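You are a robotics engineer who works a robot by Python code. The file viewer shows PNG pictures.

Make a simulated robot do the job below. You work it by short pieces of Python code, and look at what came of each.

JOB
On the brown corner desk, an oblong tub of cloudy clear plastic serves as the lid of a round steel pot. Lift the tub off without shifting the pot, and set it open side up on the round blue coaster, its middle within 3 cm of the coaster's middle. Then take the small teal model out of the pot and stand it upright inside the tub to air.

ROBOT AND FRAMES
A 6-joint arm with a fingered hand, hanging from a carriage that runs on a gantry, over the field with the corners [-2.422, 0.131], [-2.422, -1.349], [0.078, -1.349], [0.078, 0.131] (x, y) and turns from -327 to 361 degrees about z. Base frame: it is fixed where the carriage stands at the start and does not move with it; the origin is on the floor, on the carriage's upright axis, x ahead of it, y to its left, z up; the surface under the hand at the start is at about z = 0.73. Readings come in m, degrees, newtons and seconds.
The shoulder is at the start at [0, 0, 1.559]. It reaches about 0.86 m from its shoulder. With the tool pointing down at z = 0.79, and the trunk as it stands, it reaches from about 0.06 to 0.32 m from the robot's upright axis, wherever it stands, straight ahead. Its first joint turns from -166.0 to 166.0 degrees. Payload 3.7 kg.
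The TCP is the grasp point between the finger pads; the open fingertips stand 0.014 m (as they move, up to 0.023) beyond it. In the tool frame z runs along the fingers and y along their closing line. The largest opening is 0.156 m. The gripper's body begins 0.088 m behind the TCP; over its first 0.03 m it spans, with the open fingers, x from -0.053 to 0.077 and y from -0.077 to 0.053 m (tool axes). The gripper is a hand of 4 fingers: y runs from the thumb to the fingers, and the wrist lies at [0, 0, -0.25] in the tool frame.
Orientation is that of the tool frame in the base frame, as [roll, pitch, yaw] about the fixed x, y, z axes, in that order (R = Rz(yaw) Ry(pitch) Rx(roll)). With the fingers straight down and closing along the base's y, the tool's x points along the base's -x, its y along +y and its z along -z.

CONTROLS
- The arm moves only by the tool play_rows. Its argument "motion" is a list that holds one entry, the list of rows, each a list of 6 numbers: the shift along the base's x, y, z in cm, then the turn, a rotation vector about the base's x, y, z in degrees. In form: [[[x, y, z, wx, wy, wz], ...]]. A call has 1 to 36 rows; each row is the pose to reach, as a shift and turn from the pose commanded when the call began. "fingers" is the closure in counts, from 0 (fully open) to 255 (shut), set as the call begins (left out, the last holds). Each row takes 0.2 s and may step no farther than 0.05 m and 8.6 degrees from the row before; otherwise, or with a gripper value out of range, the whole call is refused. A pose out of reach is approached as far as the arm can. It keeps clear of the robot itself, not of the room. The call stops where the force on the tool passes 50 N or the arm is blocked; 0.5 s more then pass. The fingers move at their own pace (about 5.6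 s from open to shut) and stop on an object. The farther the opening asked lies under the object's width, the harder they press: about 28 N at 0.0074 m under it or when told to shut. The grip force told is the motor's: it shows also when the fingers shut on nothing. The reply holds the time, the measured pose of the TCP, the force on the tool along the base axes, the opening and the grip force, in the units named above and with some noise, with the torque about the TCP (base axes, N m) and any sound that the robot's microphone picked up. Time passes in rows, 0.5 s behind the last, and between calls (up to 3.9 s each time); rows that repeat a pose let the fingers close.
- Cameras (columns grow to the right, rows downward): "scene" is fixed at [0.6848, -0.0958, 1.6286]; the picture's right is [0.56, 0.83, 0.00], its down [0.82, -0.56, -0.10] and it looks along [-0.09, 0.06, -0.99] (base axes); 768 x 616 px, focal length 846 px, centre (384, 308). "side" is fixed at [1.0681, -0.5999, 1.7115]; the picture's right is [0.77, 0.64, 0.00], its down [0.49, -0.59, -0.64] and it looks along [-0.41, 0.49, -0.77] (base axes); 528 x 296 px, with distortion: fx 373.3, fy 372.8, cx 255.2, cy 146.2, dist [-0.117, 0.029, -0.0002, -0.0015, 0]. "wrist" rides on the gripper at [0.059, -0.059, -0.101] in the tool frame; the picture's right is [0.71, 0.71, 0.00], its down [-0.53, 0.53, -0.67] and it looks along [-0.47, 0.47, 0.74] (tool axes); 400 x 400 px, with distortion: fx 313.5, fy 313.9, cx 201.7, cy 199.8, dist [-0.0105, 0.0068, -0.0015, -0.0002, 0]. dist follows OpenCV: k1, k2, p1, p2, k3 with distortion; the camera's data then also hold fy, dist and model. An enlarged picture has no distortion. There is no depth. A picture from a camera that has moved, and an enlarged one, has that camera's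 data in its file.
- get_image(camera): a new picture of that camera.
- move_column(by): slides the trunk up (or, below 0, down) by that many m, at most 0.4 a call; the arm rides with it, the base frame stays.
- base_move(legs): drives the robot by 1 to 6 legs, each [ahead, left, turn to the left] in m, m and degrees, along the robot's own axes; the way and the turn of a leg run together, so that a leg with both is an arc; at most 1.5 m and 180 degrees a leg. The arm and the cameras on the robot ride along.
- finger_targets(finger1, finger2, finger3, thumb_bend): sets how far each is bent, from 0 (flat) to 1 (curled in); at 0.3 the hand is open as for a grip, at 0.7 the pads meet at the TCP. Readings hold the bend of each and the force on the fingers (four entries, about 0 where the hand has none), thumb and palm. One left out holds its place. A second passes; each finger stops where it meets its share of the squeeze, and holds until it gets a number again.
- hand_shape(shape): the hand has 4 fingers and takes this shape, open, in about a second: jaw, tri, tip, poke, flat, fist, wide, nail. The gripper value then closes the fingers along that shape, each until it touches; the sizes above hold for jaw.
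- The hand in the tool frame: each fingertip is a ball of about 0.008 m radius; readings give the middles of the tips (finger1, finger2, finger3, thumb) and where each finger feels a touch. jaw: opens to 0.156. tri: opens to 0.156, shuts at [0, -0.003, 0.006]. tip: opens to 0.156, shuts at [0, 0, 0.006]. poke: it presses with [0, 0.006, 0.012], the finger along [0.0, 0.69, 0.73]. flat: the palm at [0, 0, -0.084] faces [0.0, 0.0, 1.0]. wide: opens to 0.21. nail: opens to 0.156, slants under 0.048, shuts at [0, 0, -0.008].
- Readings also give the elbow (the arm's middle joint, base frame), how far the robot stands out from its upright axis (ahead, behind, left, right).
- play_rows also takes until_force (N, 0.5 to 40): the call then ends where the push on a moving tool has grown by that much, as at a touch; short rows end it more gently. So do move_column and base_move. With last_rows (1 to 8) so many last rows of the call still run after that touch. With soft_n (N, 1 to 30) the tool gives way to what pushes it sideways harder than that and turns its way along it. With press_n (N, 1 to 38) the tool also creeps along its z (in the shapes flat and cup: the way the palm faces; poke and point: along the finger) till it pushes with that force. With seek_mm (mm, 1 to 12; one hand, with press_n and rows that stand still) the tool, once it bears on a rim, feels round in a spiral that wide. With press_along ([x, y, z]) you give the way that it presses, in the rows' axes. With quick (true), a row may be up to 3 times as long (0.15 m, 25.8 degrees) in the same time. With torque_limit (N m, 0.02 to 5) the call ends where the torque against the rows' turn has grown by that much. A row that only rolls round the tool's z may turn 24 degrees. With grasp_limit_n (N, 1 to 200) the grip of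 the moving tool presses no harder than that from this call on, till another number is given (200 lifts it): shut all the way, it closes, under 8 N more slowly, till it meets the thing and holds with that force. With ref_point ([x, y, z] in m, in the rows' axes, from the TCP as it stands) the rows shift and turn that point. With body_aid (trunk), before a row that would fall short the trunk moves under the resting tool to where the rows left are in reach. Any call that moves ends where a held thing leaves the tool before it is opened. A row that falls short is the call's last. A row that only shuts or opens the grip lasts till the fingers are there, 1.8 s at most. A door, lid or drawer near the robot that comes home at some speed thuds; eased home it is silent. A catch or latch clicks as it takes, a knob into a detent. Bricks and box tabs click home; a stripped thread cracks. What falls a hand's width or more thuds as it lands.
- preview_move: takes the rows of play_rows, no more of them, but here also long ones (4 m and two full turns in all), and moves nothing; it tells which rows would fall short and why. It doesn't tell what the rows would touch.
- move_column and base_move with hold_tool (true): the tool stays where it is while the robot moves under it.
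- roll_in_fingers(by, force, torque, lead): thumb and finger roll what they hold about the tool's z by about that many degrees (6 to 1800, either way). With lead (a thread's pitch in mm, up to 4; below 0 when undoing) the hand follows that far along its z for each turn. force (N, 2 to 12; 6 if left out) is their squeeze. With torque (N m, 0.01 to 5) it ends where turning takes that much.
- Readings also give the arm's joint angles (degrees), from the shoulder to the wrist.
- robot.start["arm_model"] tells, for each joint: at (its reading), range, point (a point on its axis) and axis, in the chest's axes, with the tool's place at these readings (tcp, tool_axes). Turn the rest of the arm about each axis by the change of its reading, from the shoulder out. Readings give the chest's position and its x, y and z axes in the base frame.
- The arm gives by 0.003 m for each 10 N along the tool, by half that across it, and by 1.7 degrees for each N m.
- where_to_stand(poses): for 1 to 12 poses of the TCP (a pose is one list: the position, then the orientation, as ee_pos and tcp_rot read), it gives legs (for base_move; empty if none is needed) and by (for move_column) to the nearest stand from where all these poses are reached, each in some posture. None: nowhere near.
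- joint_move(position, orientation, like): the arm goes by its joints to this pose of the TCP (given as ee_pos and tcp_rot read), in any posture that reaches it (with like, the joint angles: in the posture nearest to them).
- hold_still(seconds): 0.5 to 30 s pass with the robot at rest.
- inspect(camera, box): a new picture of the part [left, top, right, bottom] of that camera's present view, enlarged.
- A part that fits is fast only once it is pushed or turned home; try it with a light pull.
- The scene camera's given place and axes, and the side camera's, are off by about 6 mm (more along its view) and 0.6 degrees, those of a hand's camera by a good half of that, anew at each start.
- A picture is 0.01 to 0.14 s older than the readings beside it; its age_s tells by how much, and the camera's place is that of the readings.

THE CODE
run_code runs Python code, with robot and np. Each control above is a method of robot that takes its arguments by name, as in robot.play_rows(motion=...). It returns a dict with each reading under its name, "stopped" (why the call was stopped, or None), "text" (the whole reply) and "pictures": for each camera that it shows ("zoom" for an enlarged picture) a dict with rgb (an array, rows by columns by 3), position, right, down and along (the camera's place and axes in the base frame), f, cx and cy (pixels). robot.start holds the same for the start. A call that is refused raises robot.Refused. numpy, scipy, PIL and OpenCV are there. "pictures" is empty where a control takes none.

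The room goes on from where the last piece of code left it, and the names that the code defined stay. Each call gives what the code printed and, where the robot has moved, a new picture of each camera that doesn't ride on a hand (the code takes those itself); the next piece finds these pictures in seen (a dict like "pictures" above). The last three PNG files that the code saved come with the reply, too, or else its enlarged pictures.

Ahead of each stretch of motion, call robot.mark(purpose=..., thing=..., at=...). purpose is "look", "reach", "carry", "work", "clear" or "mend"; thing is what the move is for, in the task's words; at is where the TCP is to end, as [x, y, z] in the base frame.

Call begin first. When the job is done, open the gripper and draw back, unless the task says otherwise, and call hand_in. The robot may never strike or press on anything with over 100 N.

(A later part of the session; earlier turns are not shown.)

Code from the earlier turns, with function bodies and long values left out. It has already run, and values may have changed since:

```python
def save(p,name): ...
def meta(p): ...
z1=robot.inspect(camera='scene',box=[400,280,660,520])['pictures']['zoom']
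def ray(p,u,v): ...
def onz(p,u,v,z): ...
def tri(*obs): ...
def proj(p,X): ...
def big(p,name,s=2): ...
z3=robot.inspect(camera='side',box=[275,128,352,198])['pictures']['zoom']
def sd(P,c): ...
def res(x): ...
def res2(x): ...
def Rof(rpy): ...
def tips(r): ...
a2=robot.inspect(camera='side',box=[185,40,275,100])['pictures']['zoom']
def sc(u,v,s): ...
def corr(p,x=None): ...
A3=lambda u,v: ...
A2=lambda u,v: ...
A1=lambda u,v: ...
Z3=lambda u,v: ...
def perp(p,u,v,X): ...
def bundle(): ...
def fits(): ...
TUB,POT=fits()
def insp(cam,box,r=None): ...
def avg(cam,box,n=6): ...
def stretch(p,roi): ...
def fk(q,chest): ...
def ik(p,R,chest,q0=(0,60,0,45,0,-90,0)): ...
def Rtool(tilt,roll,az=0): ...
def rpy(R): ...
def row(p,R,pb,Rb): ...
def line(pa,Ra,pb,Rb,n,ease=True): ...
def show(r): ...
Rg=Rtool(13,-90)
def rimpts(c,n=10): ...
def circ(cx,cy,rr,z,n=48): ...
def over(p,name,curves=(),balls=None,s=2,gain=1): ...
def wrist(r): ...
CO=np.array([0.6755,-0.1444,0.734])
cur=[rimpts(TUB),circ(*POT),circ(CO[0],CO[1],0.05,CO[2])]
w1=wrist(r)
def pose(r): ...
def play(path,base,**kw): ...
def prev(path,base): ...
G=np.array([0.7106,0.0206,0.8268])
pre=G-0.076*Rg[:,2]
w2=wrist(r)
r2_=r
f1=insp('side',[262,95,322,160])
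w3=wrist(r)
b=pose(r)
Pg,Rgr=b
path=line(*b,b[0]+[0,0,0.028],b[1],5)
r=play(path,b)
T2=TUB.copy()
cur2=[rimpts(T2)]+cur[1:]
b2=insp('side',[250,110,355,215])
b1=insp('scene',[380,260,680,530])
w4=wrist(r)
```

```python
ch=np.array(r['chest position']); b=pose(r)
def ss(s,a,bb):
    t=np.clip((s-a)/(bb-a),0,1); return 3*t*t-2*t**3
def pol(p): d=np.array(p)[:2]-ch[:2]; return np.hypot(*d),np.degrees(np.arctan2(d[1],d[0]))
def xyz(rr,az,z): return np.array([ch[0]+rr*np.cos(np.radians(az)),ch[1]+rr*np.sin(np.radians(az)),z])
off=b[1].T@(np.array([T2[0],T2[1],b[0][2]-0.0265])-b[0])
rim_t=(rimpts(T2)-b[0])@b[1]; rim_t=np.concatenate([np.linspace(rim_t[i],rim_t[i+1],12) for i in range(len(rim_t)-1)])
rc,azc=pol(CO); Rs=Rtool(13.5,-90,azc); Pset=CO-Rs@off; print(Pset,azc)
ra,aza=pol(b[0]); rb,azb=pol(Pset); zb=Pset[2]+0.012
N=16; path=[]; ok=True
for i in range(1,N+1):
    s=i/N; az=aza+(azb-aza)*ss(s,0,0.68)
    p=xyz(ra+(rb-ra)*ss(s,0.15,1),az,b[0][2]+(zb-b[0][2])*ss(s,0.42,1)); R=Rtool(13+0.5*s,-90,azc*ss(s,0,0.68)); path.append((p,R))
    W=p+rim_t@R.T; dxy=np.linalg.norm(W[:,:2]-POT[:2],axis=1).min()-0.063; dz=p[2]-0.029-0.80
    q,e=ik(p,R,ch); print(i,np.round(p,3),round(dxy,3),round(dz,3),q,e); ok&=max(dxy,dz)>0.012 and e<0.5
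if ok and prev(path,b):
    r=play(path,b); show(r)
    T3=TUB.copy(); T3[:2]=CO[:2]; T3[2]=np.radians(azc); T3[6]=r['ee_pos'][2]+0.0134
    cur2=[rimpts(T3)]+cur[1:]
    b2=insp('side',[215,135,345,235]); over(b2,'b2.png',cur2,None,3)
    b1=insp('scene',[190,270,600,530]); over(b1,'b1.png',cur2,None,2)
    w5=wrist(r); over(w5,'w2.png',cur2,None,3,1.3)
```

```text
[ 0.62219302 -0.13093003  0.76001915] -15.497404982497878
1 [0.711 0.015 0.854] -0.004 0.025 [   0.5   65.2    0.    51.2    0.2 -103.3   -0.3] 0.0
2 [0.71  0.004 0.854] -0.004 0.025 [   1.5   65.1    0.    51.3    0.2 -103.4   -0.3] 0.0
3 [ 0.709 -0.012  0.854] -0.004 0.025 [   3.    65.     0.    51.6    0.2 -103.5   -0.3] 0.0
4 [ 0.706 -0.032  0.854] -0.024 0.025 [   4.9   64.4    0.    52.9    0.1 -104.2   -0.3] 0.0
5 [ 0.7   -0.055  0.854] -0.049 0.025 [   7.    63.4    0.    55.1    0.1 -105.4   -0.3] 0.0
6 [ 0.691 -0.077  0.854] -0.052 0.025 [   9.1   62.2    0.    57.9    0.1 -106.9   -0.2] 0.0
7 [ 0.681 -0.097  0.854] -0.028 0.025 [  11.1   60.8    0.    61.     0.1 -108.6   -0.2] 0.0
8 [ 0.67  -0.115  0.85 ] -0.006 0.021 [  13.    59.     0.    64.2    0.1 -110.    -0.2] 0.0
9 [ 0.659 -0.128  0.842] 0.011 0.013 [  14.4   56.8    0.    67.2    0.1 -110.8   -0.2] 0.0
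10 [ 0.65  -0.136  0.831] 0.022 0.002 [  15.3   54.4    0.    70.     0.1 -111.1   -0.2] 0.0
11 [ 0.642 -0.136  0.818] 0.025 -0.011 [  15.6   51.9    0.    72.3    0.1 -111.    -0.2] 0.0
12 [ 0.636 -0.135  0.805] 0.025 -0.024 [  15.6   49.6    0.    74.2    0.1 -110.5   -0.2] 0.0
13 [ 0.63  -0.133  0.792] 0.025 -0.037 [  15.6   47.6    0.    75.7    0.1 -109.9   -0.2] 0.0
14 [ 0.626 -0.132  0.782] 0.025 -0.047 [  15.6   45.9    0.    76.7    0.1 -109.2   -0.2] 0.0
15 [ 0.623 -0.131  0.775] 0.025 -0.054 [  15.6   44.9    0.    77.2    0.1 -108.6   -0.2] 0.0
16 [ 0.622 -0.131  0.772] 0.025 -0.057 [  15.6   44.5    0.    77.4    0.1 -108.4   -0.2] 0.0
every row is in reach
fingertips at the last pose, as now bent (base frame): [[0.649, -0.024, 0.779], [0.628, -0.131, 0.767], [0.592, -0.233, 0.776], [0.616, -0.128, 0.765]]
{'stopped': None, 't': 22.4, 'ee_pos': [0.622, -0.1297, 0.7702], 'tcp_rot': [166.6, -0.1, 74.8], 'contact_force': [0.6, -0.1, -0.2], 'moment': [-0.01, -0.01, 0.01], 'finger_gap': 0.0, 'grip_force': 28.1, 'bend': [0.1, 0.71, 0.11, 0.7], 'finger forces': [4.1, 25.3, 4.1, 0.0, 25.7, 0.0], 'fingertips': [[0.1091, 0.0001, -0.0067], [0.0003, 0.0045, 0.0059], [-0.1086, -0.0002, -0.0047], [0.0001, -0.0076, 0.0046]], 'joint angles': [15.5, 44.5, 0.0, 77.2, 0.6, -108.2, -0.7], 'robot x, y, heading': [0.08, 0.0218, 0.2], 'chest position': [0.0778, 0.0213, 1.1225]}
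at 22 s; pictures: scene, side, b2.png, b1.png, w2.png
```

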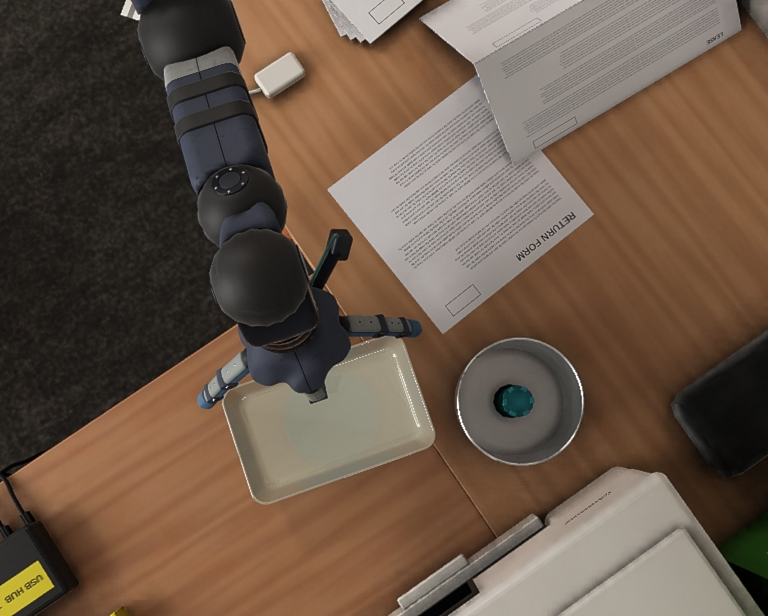

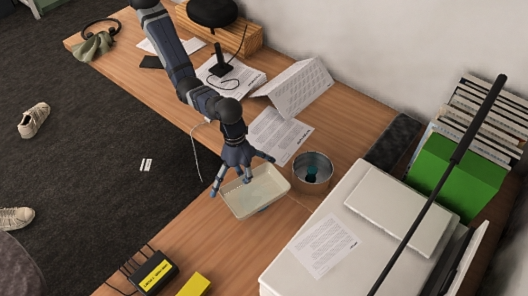

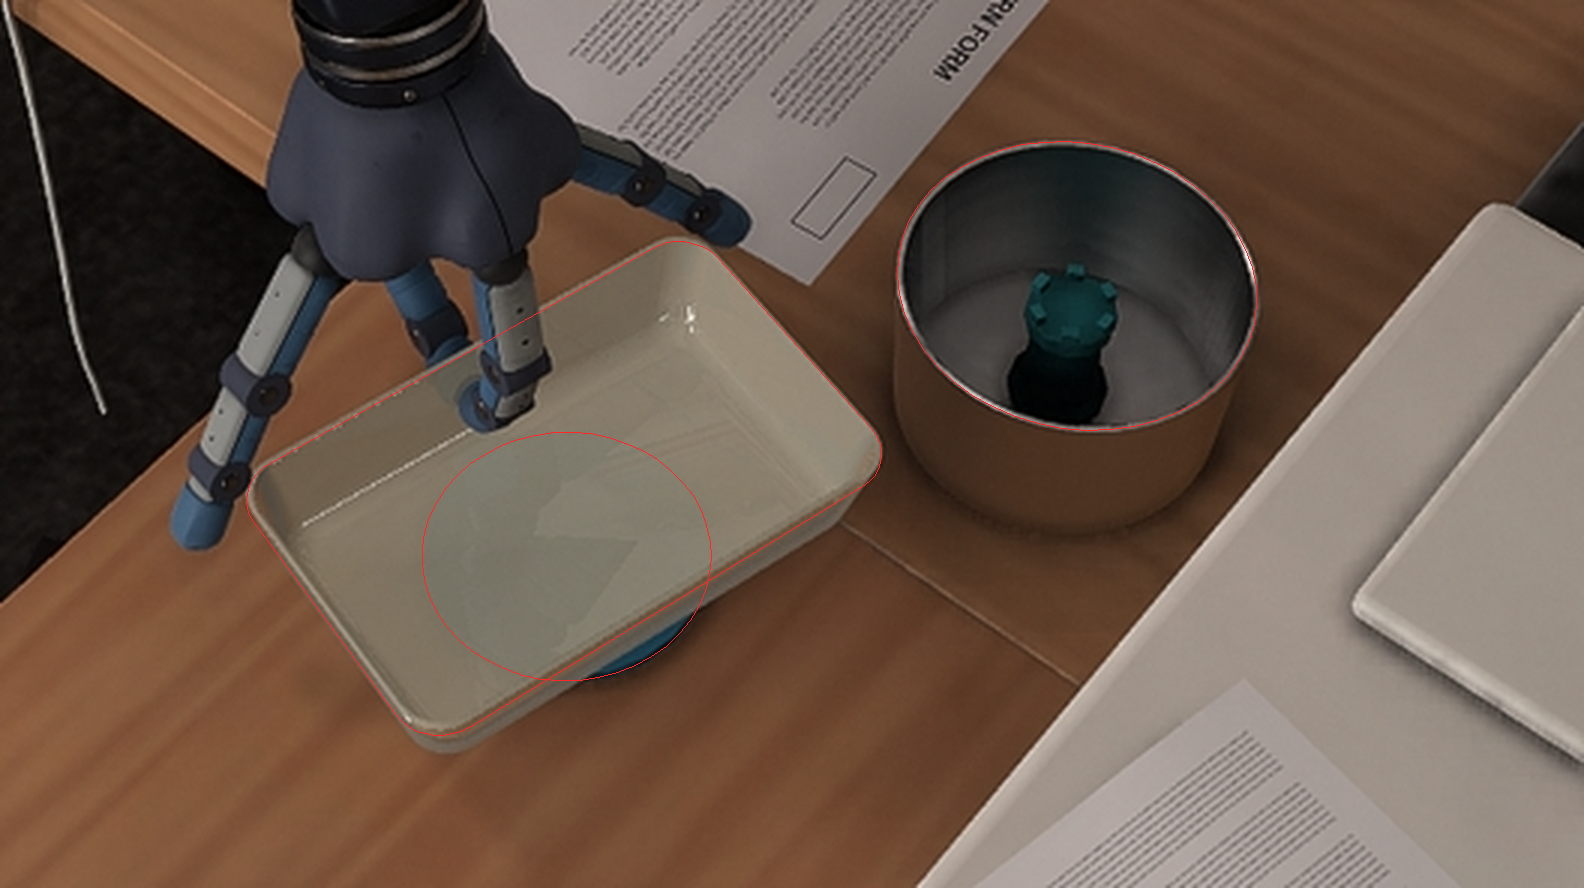

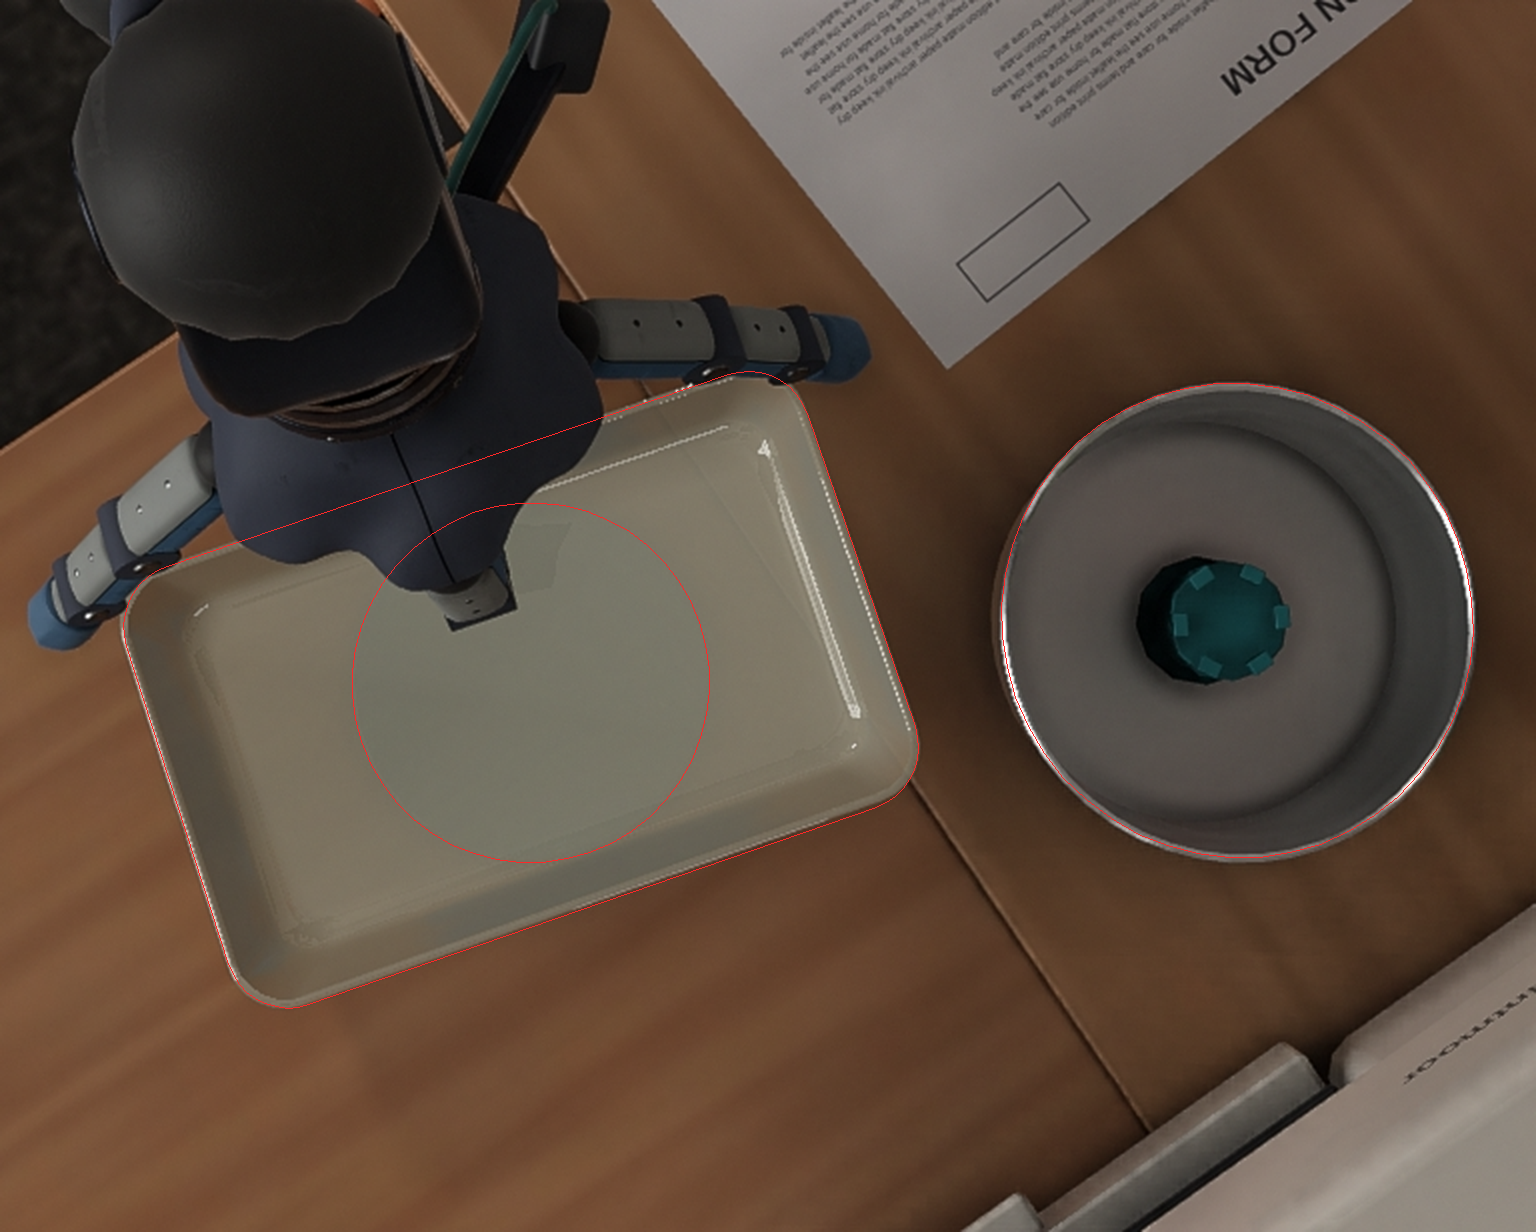

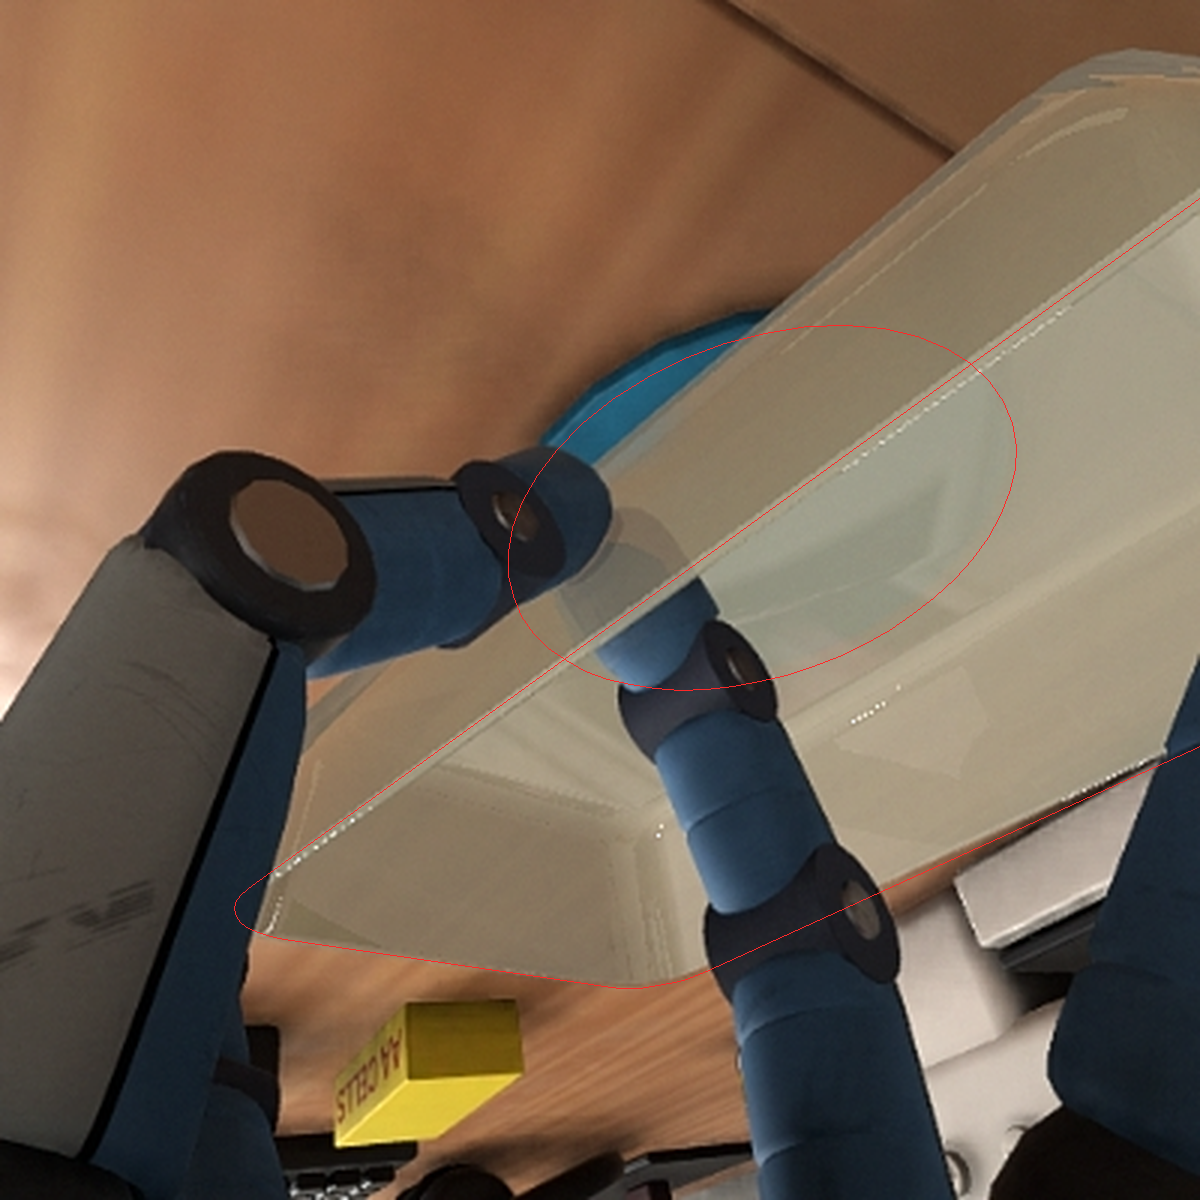

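```python
r=robot.play_rows(motion=[[[0,0,-z,0,0,0] for z in (0.3,0.6,0.8,0.95,1.1,1.25,1.4)]],until_force=2.5); show(r); print(r['text'][:300])
t1=insp('scene',[450,350,578,452]); over(t1,'t1.png',gain=1.6)
t2=insp('side',[290,150,336,186]); over(t2,'t2.png',s=3,gain=2)
t3=insp('side',[215,135,345,235]); over(t3,'t3.png',s=3)
```

```text
{'stopped': None, 't': 24.1, 'ee_pos': [0.6221, -0.1298, 0.7592], 'tcp_rot': [166.5, -0.2, 74.8], 'contact_force': [-0.8, -0.8, 1.7], 'moment': [0.01, -0.05, -0.01], 'finger_gap': 0.0, 'grip_force': 28.4, 'bend': [0.1, 0.71, 0.11, 0.7], 'finger forces': [4.1, 25.7, 4.1, 0.0, 25.7, 0.1], 'fingertips': [[0.1091, 0.0001, -0.0067], [0.0003, 0.0045, 0.0059], [-0.1086, -0.0002, -0.0047], [0.0001, -0.0076, 0.0046]], 'joint angles': [15.5, 43.5, 0.0, 76.4, 0.8, -106.4, -0.8], 'robot x, y, heading': [0.08, 0.0218, 0.2], 'chest position': [0.0779, 0.0213, 1.1225]}
t: 24.1
ee_pos: [0.6221, -0.1298, 0.7592]
tcp_rot: [166.5, -0.2, 74.8]
contact_force: [-0.8, -0.8, 1.7]
moment: [0.01, -0.05, -0.01]
finger_gap: 0.0
grip_force: 28.4
shape: tip
bend: [0.1, 0.71, 0.11, 0.7]
finger forces: [4.1, 25.7, 4.1, 0.0, 25.7, 0.1]
fingertips: [[0.1091, 0.0001, -0.0067], [0.000
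at 24 s; pictures: scene, side, t1.png, t2.png, t3.png
```

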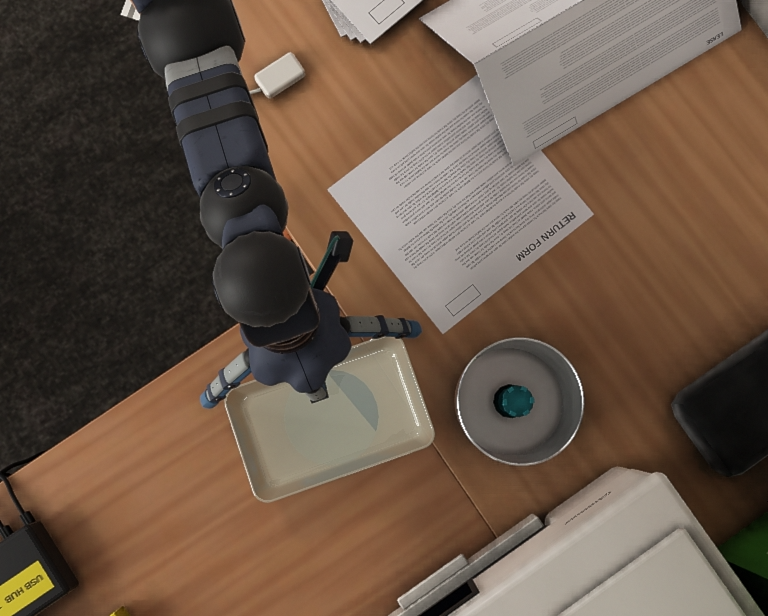

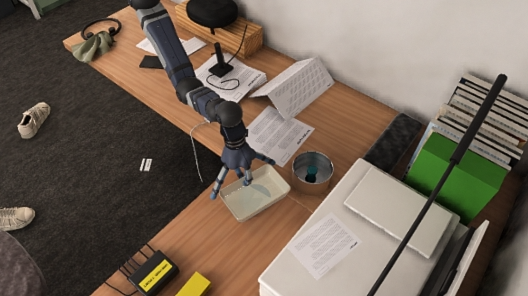

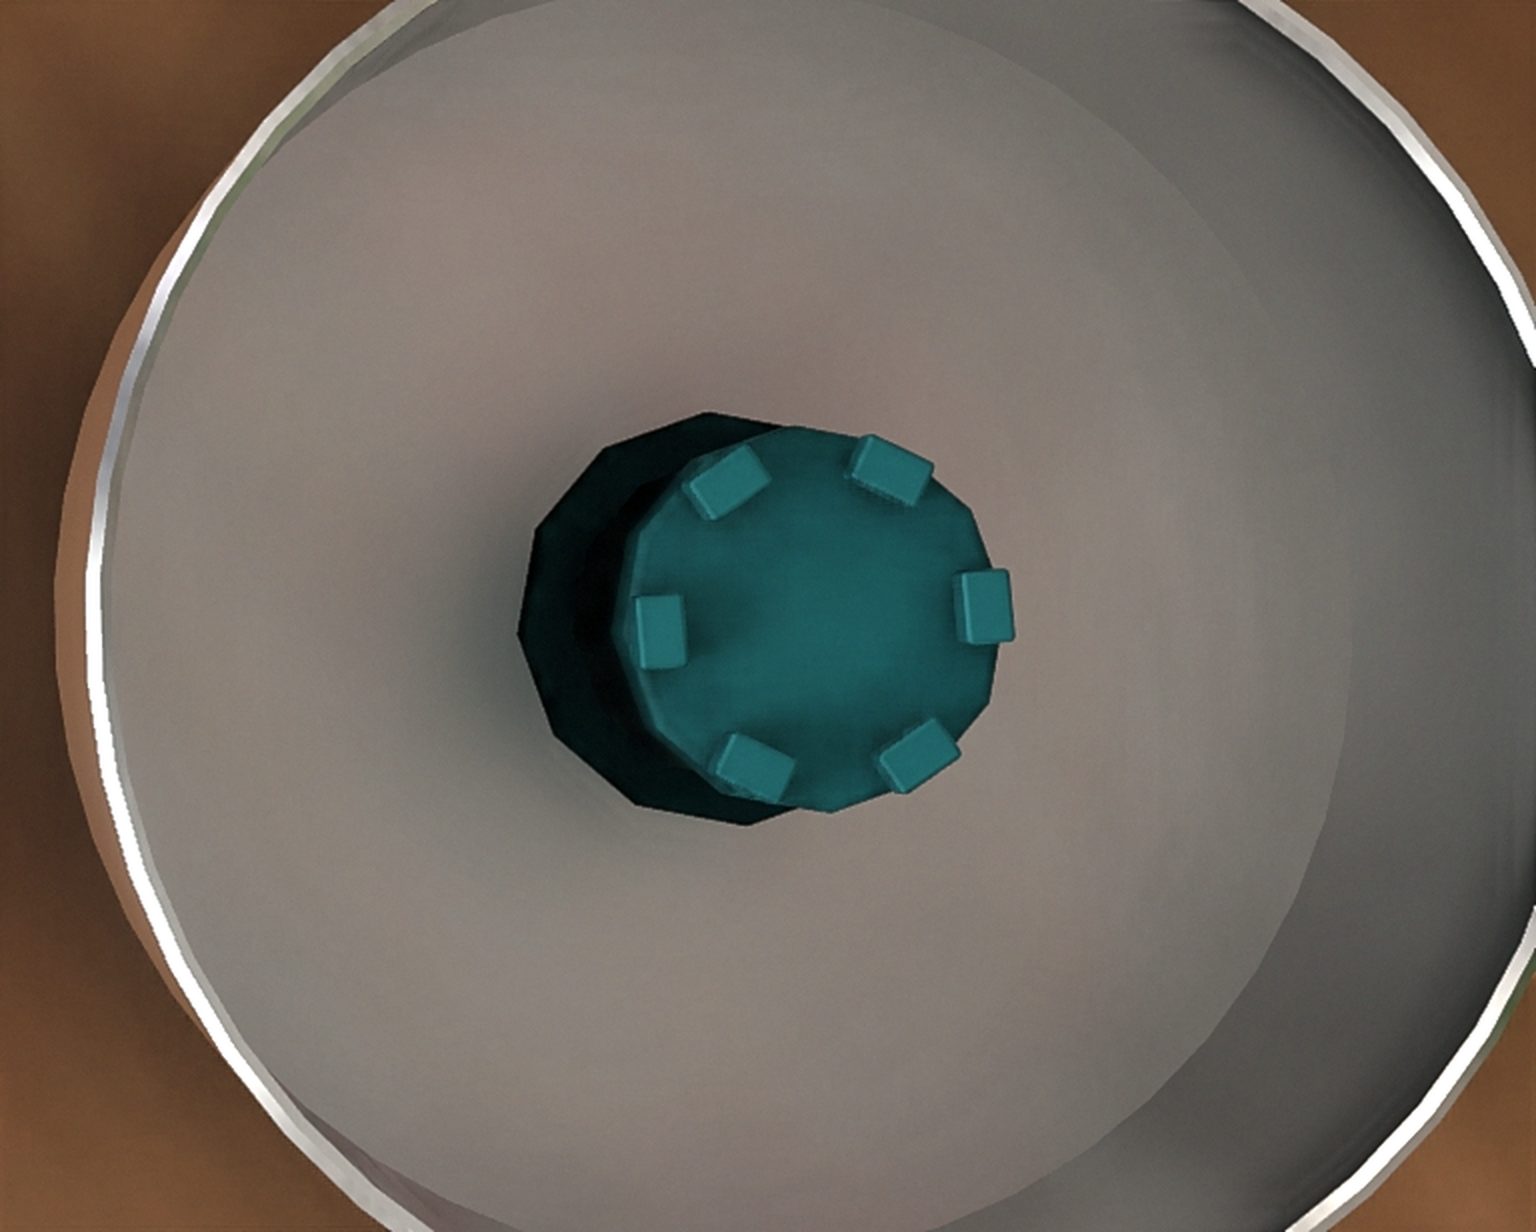

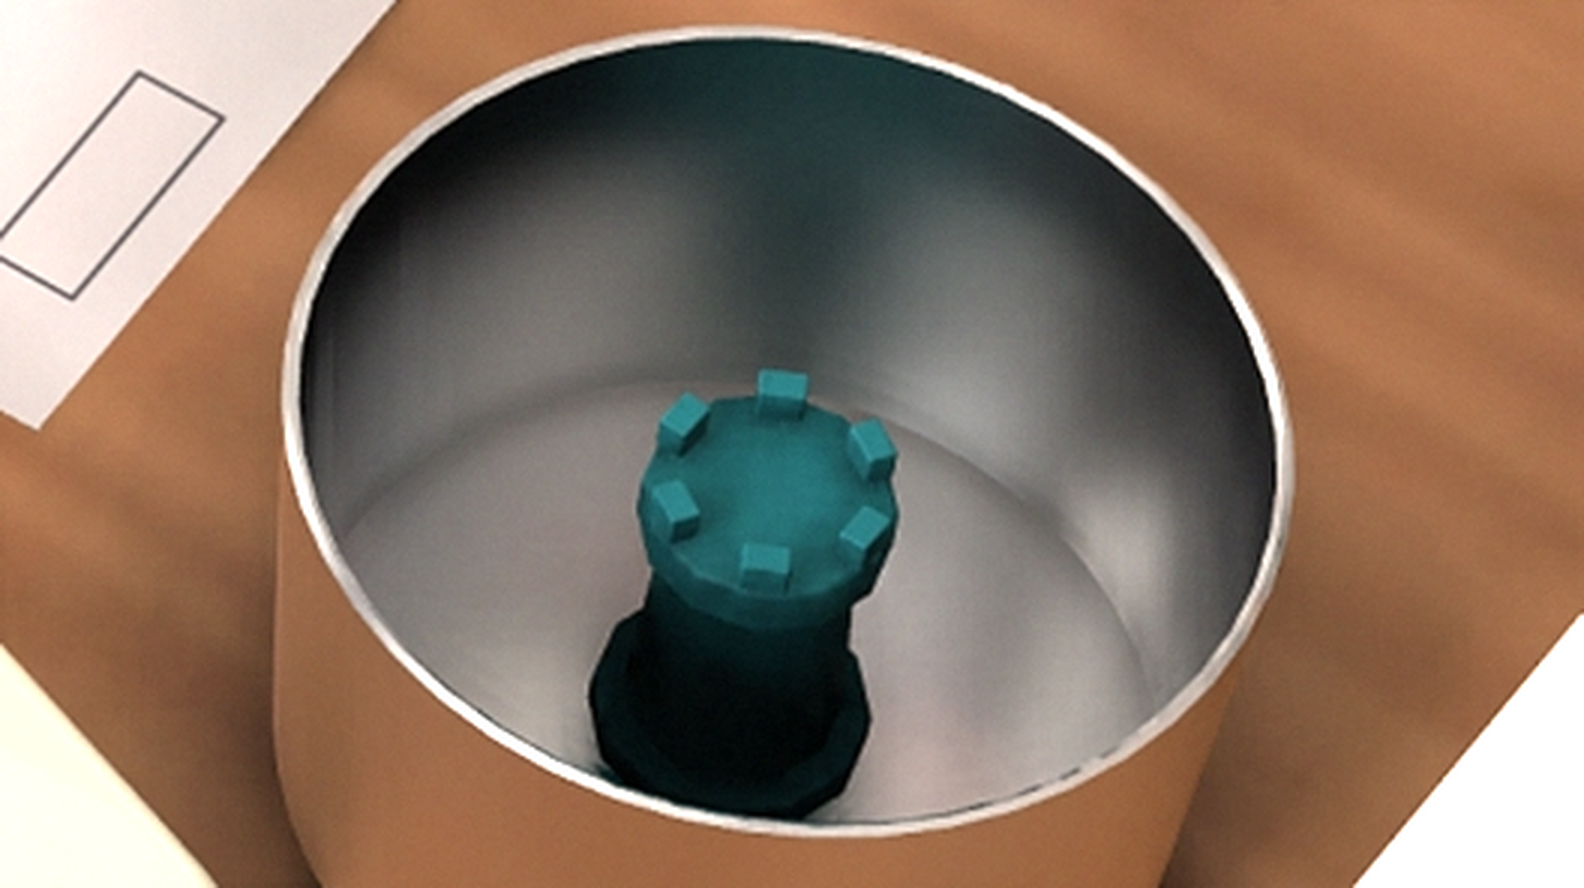

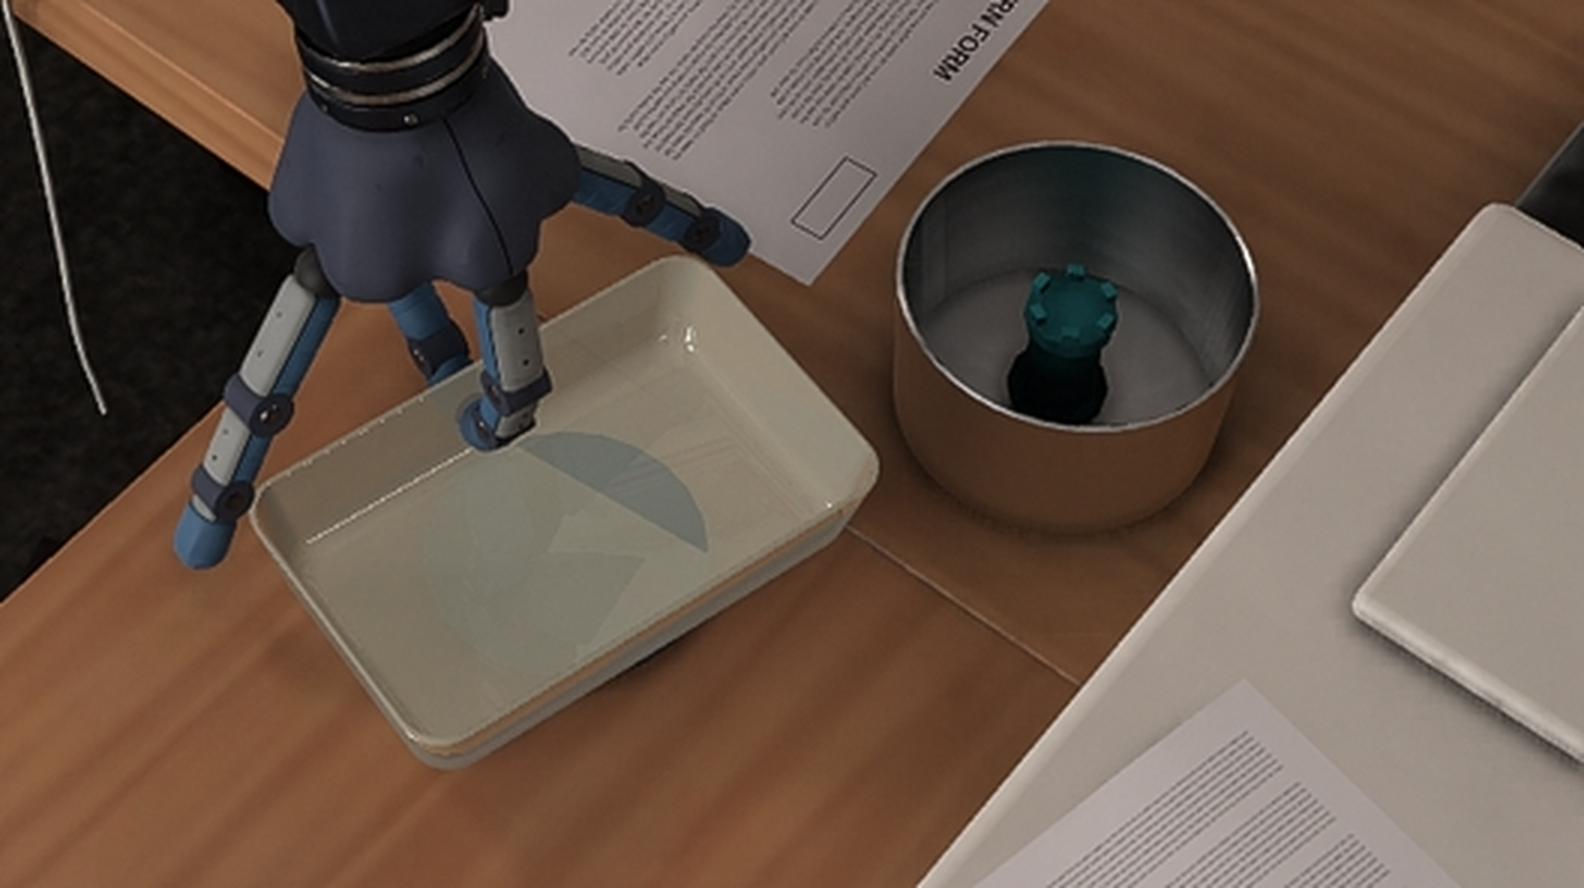

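```python
ct1,ct2=corr(t1),corr(t2)
ms=[(891,469),(986,605),(920,755),(755,765),(661,631),(727,481)]
md=[(783,382),(873,439),(864,527),(765,558),(674,498),(684,414)]
M=[tri((ct1,*sc(*a,2)),(ct2,*sc(*bb,3))) for a,bb in zip(ms,md)]
for m in M: print(np.round(m[0],4),np.round(m[1],4))
TW=np.mean([m[0] for m in M],0); print('merlon top',TW)
print('crown top',tri((ct1,*sc(812,619,2)),(ct2,*sc(770,495,3))))
print('base top',tri((ct1,*sc(727,618,2)),(ct2,*sc(730,705,3))))
print('crown dia',np.linalg.norm(onz(ct1,*sc(792,426,2),0.783)-onz(ct1,*sc(830,813,2),0.783)),'base dia',np.linalg.norm(onz(ct1,*sc(707,411,2),0.738)-onz(ct1,*sc(747,826,2),0.738)),'shaft',np.linalg.norm(onz(ct2,*sc(647,590,3),0.765)-onz(ct2,*sc(851,615,3),0.765)))
cw=corr(w1)
print('printer top near corner',tri((corr(z1),607,481),(corr(w1),*sc(1052,376,3))))
print('logo G',tri((corr(z1),585,549),(cw,*sc(986,502,3)),(corr(w2),*sc(1015,610,3))))
print('lid corner',tri((corr(z1),718,497),(cw,*sc(1143,521,3))))
for z in (0.74,0.78,0.82,0.86,0.88): print(z,np.round(onz(corr(z1),520,545,z),4))
over(t2,'t2.png',[circ(TW[0],TW[1],0.0165,z) for z in (0.783,0.776)]+[circ(TW[0],TW[1],0.0187,0.733),circ(POT[0],POT[1],0.060,0.733)],s=3,gain=2)
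over(f1,'f1.png',[],tips(r2_),s=3,gain=1.5)
```

```text
[0.7604 0.0317 0.7889] [0. 0.]
[0.7739 0.0317 0.7887] [0. 0.]
[0.7807 0.02   0.7886] [0.0002 0.0002]
[0.7738 0.0084 0.7883] [0.0001 0.0001]
[0.7604 0.0082 0.7892] [0.0002 0.0002]
[0.7536 0.02   0.7885] [0. 0.]
merlon top [0.76714564 0.02001243 0.78870247]
crown top (array([0.76727386, 0.01990111, 0.78350219]), [1.8805562611755493e-05, 1.880556261173061e-05])
base top (array([0.7673975 , 0.01982141, 0.73778127]), [3.802931814567424e-05, 3.802931814561777e-05])
crown dia 0.03199049598371253 base dia 0.03612605168624782 shaft 0.025548770522623127
printer top near corner (array([0.87497531, 0.06937958, 0.79539919]), [0.0083650237381285, 0.00836502373812851])
logo G (array([0.88033675, 0.033388  , 0.82886896]), [0.0006654061092583, 0.0012805068150337664, 0.0006151632932607376])
lid corner (array([0.88162022, 0.07445169, 0.87159899]), [0.0010303203460644516, 0.0010303203460645177])
0.74 [0.8861 0.0272 0.74  ]
0.78 [0.8771 0.0219 0.78  ]
0.82 [0.8681 0.0166 0.82  ]
0.86 [0.8591 0.0112 0.86  ]
0.88 [0.8545 0.0086 0.88  ]
at 24 s; pictures: t2.png, f1.png
```

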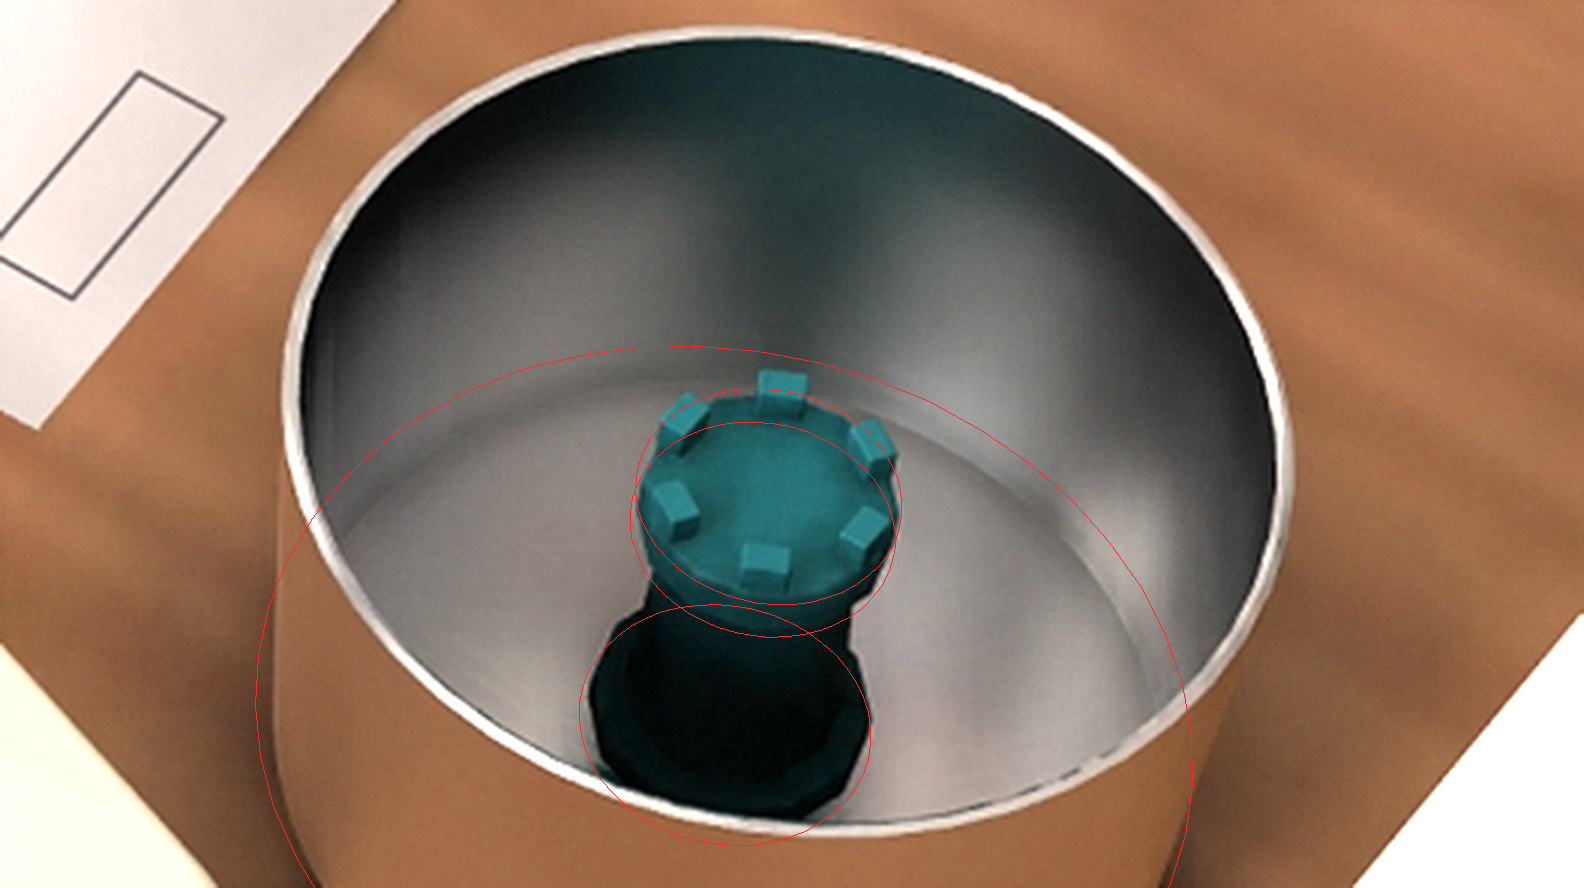

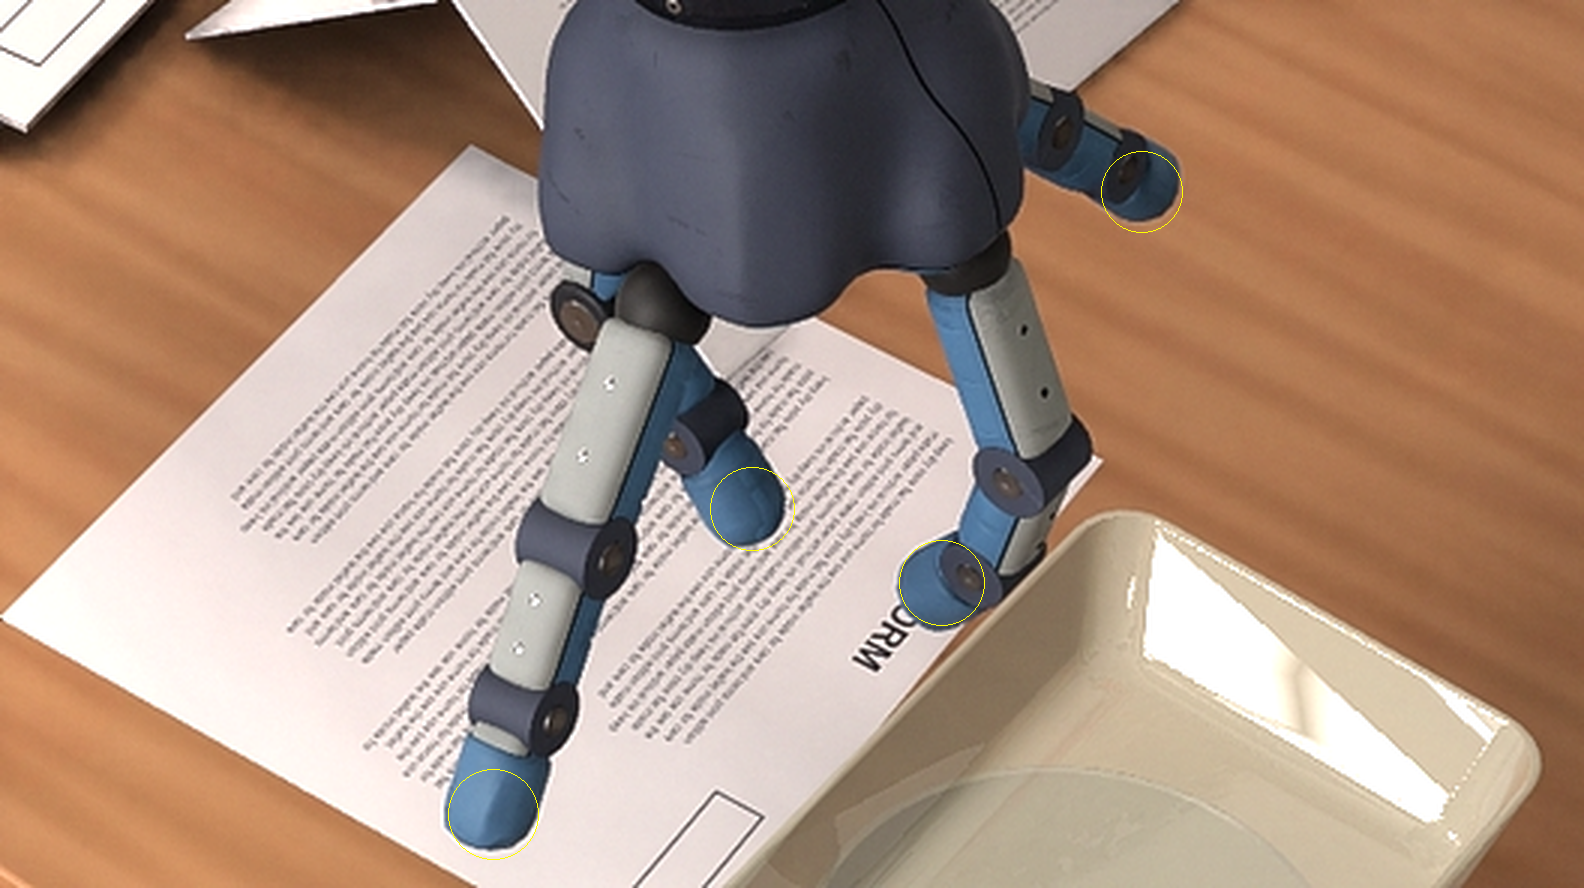

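```python
def toolplane(p,uv,rr,axis,val):
    P,R=pose(rr); o,d=ray(corr(p),*uv); o=R.T@(o-P); d=R.T@d; return np.round(o+d*(val-o[axis])/d[axis],4)
print('gap33 f2 PIP',toolplane(f1,sc(1007,482,3),r2_,0,-0.010),'DIP',toolplane(f1,sc(968,577,3),r2_,0,-0.0095),'base',toolplane(f1,sc(962,250,3),r2_,0,0))
print('gap33 th PIP',toolplane(f1,sc(577,317,3),r2_,0,-0.011),'DIP',toolplane(f1,sc(675,447,3),r2_,0,-0.0095))
print('wrist f2 PIP',toolplane(w2,sc(931,964,3),r2_,0,0.010),'DIP',toolplane(w2,sc(823,731,3),r2_,0,0.0095),'th PIP',toolplane(w2,sc(108,438,3),r2_,0,0.011),'DIP',toolplane(w2,sc(396,422,3),r2_,0,0.0095))
print('splayed f3 PIP',toolplane(f1,sc(612,558,3),r2_,1,0.010),'DIP',toolplane(f1,sc(555,720,3),r2_,1,0.0095))
print('open f3 PIP',toolplane(a2,sc(1026,318,3),robot.start,1,-0.010),'DIP',toolplane(a2,sc(1074,466,3),robot.start,1,-0.0095))
# printer: top front edge and foot
for uv in [(1378,382),(1200,575),(1000,820)]: print('top edge',np.round(onz(corr(z3),*sc(*uv,3),0.875),4))
print('display',tri((cw,*sc(690,629,3)),(corr(w2),*sc(636,745,3))), tri((cw,*sc(715,722,3)),(corr(w2),*sc(664,871,3))))
p=insp('scene',[480,420,700,600]); over(p,'t1.png',[np.array([[0.87,0.07,z],[0.87,-0.05,z]]) for z in (0.731,0.80,0.875)],gain=1.3)
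over(w1,'w1.png',[np.array([[0.87,0.07,z],[0.87,-0.3,z]]) for z in (0.731,0.80,0.875)],s=3)
```

```text
gap33 f2 PIP [-0.01    0.0535 -0.0413] DIP [-0.0095  0.0402 -0.0098] base [ 0.      0.0407 -0.0884]
gap33 th PIP [-0.011  -0.0559 -0.0433] DIP [-0.0095 -0.0354 -0.0144]
wrist f2 PIP [ 0.01    0.0525 -0.0402] DIP [ 0.0095  0.0391 -0.0094] th PIP [ 0.011  -0.0567 -0.0412] DIP [ 0.0095 -0.0362 -0.0131]
splayed f3 PIP [-0.0801  0.01   -0.0566] DIP [-0.1034  0.0095 -0.0317]
open f3 PIP [-0.0718 -0.01   -0.0487] DIP [-0.0833 -0.0095 -0.017 ]
top edge [0.8773 0.0793 0.875 ]
top edge [0.8742 0.0082 0.875 ]
top edge [ 0.8747 -0.0723  0.875 ]
display (array([ 0.87398501, -0.11202961,  0.80087533]), [0.00036933670153665245, 0.00036933670153673425]) (array([ 0.87953886, -0.11556547,  0.85024007]), [0.0004086017616347543, 0.0004086017616348801])
at 24 s; pictures: t1.png, w1.png
```

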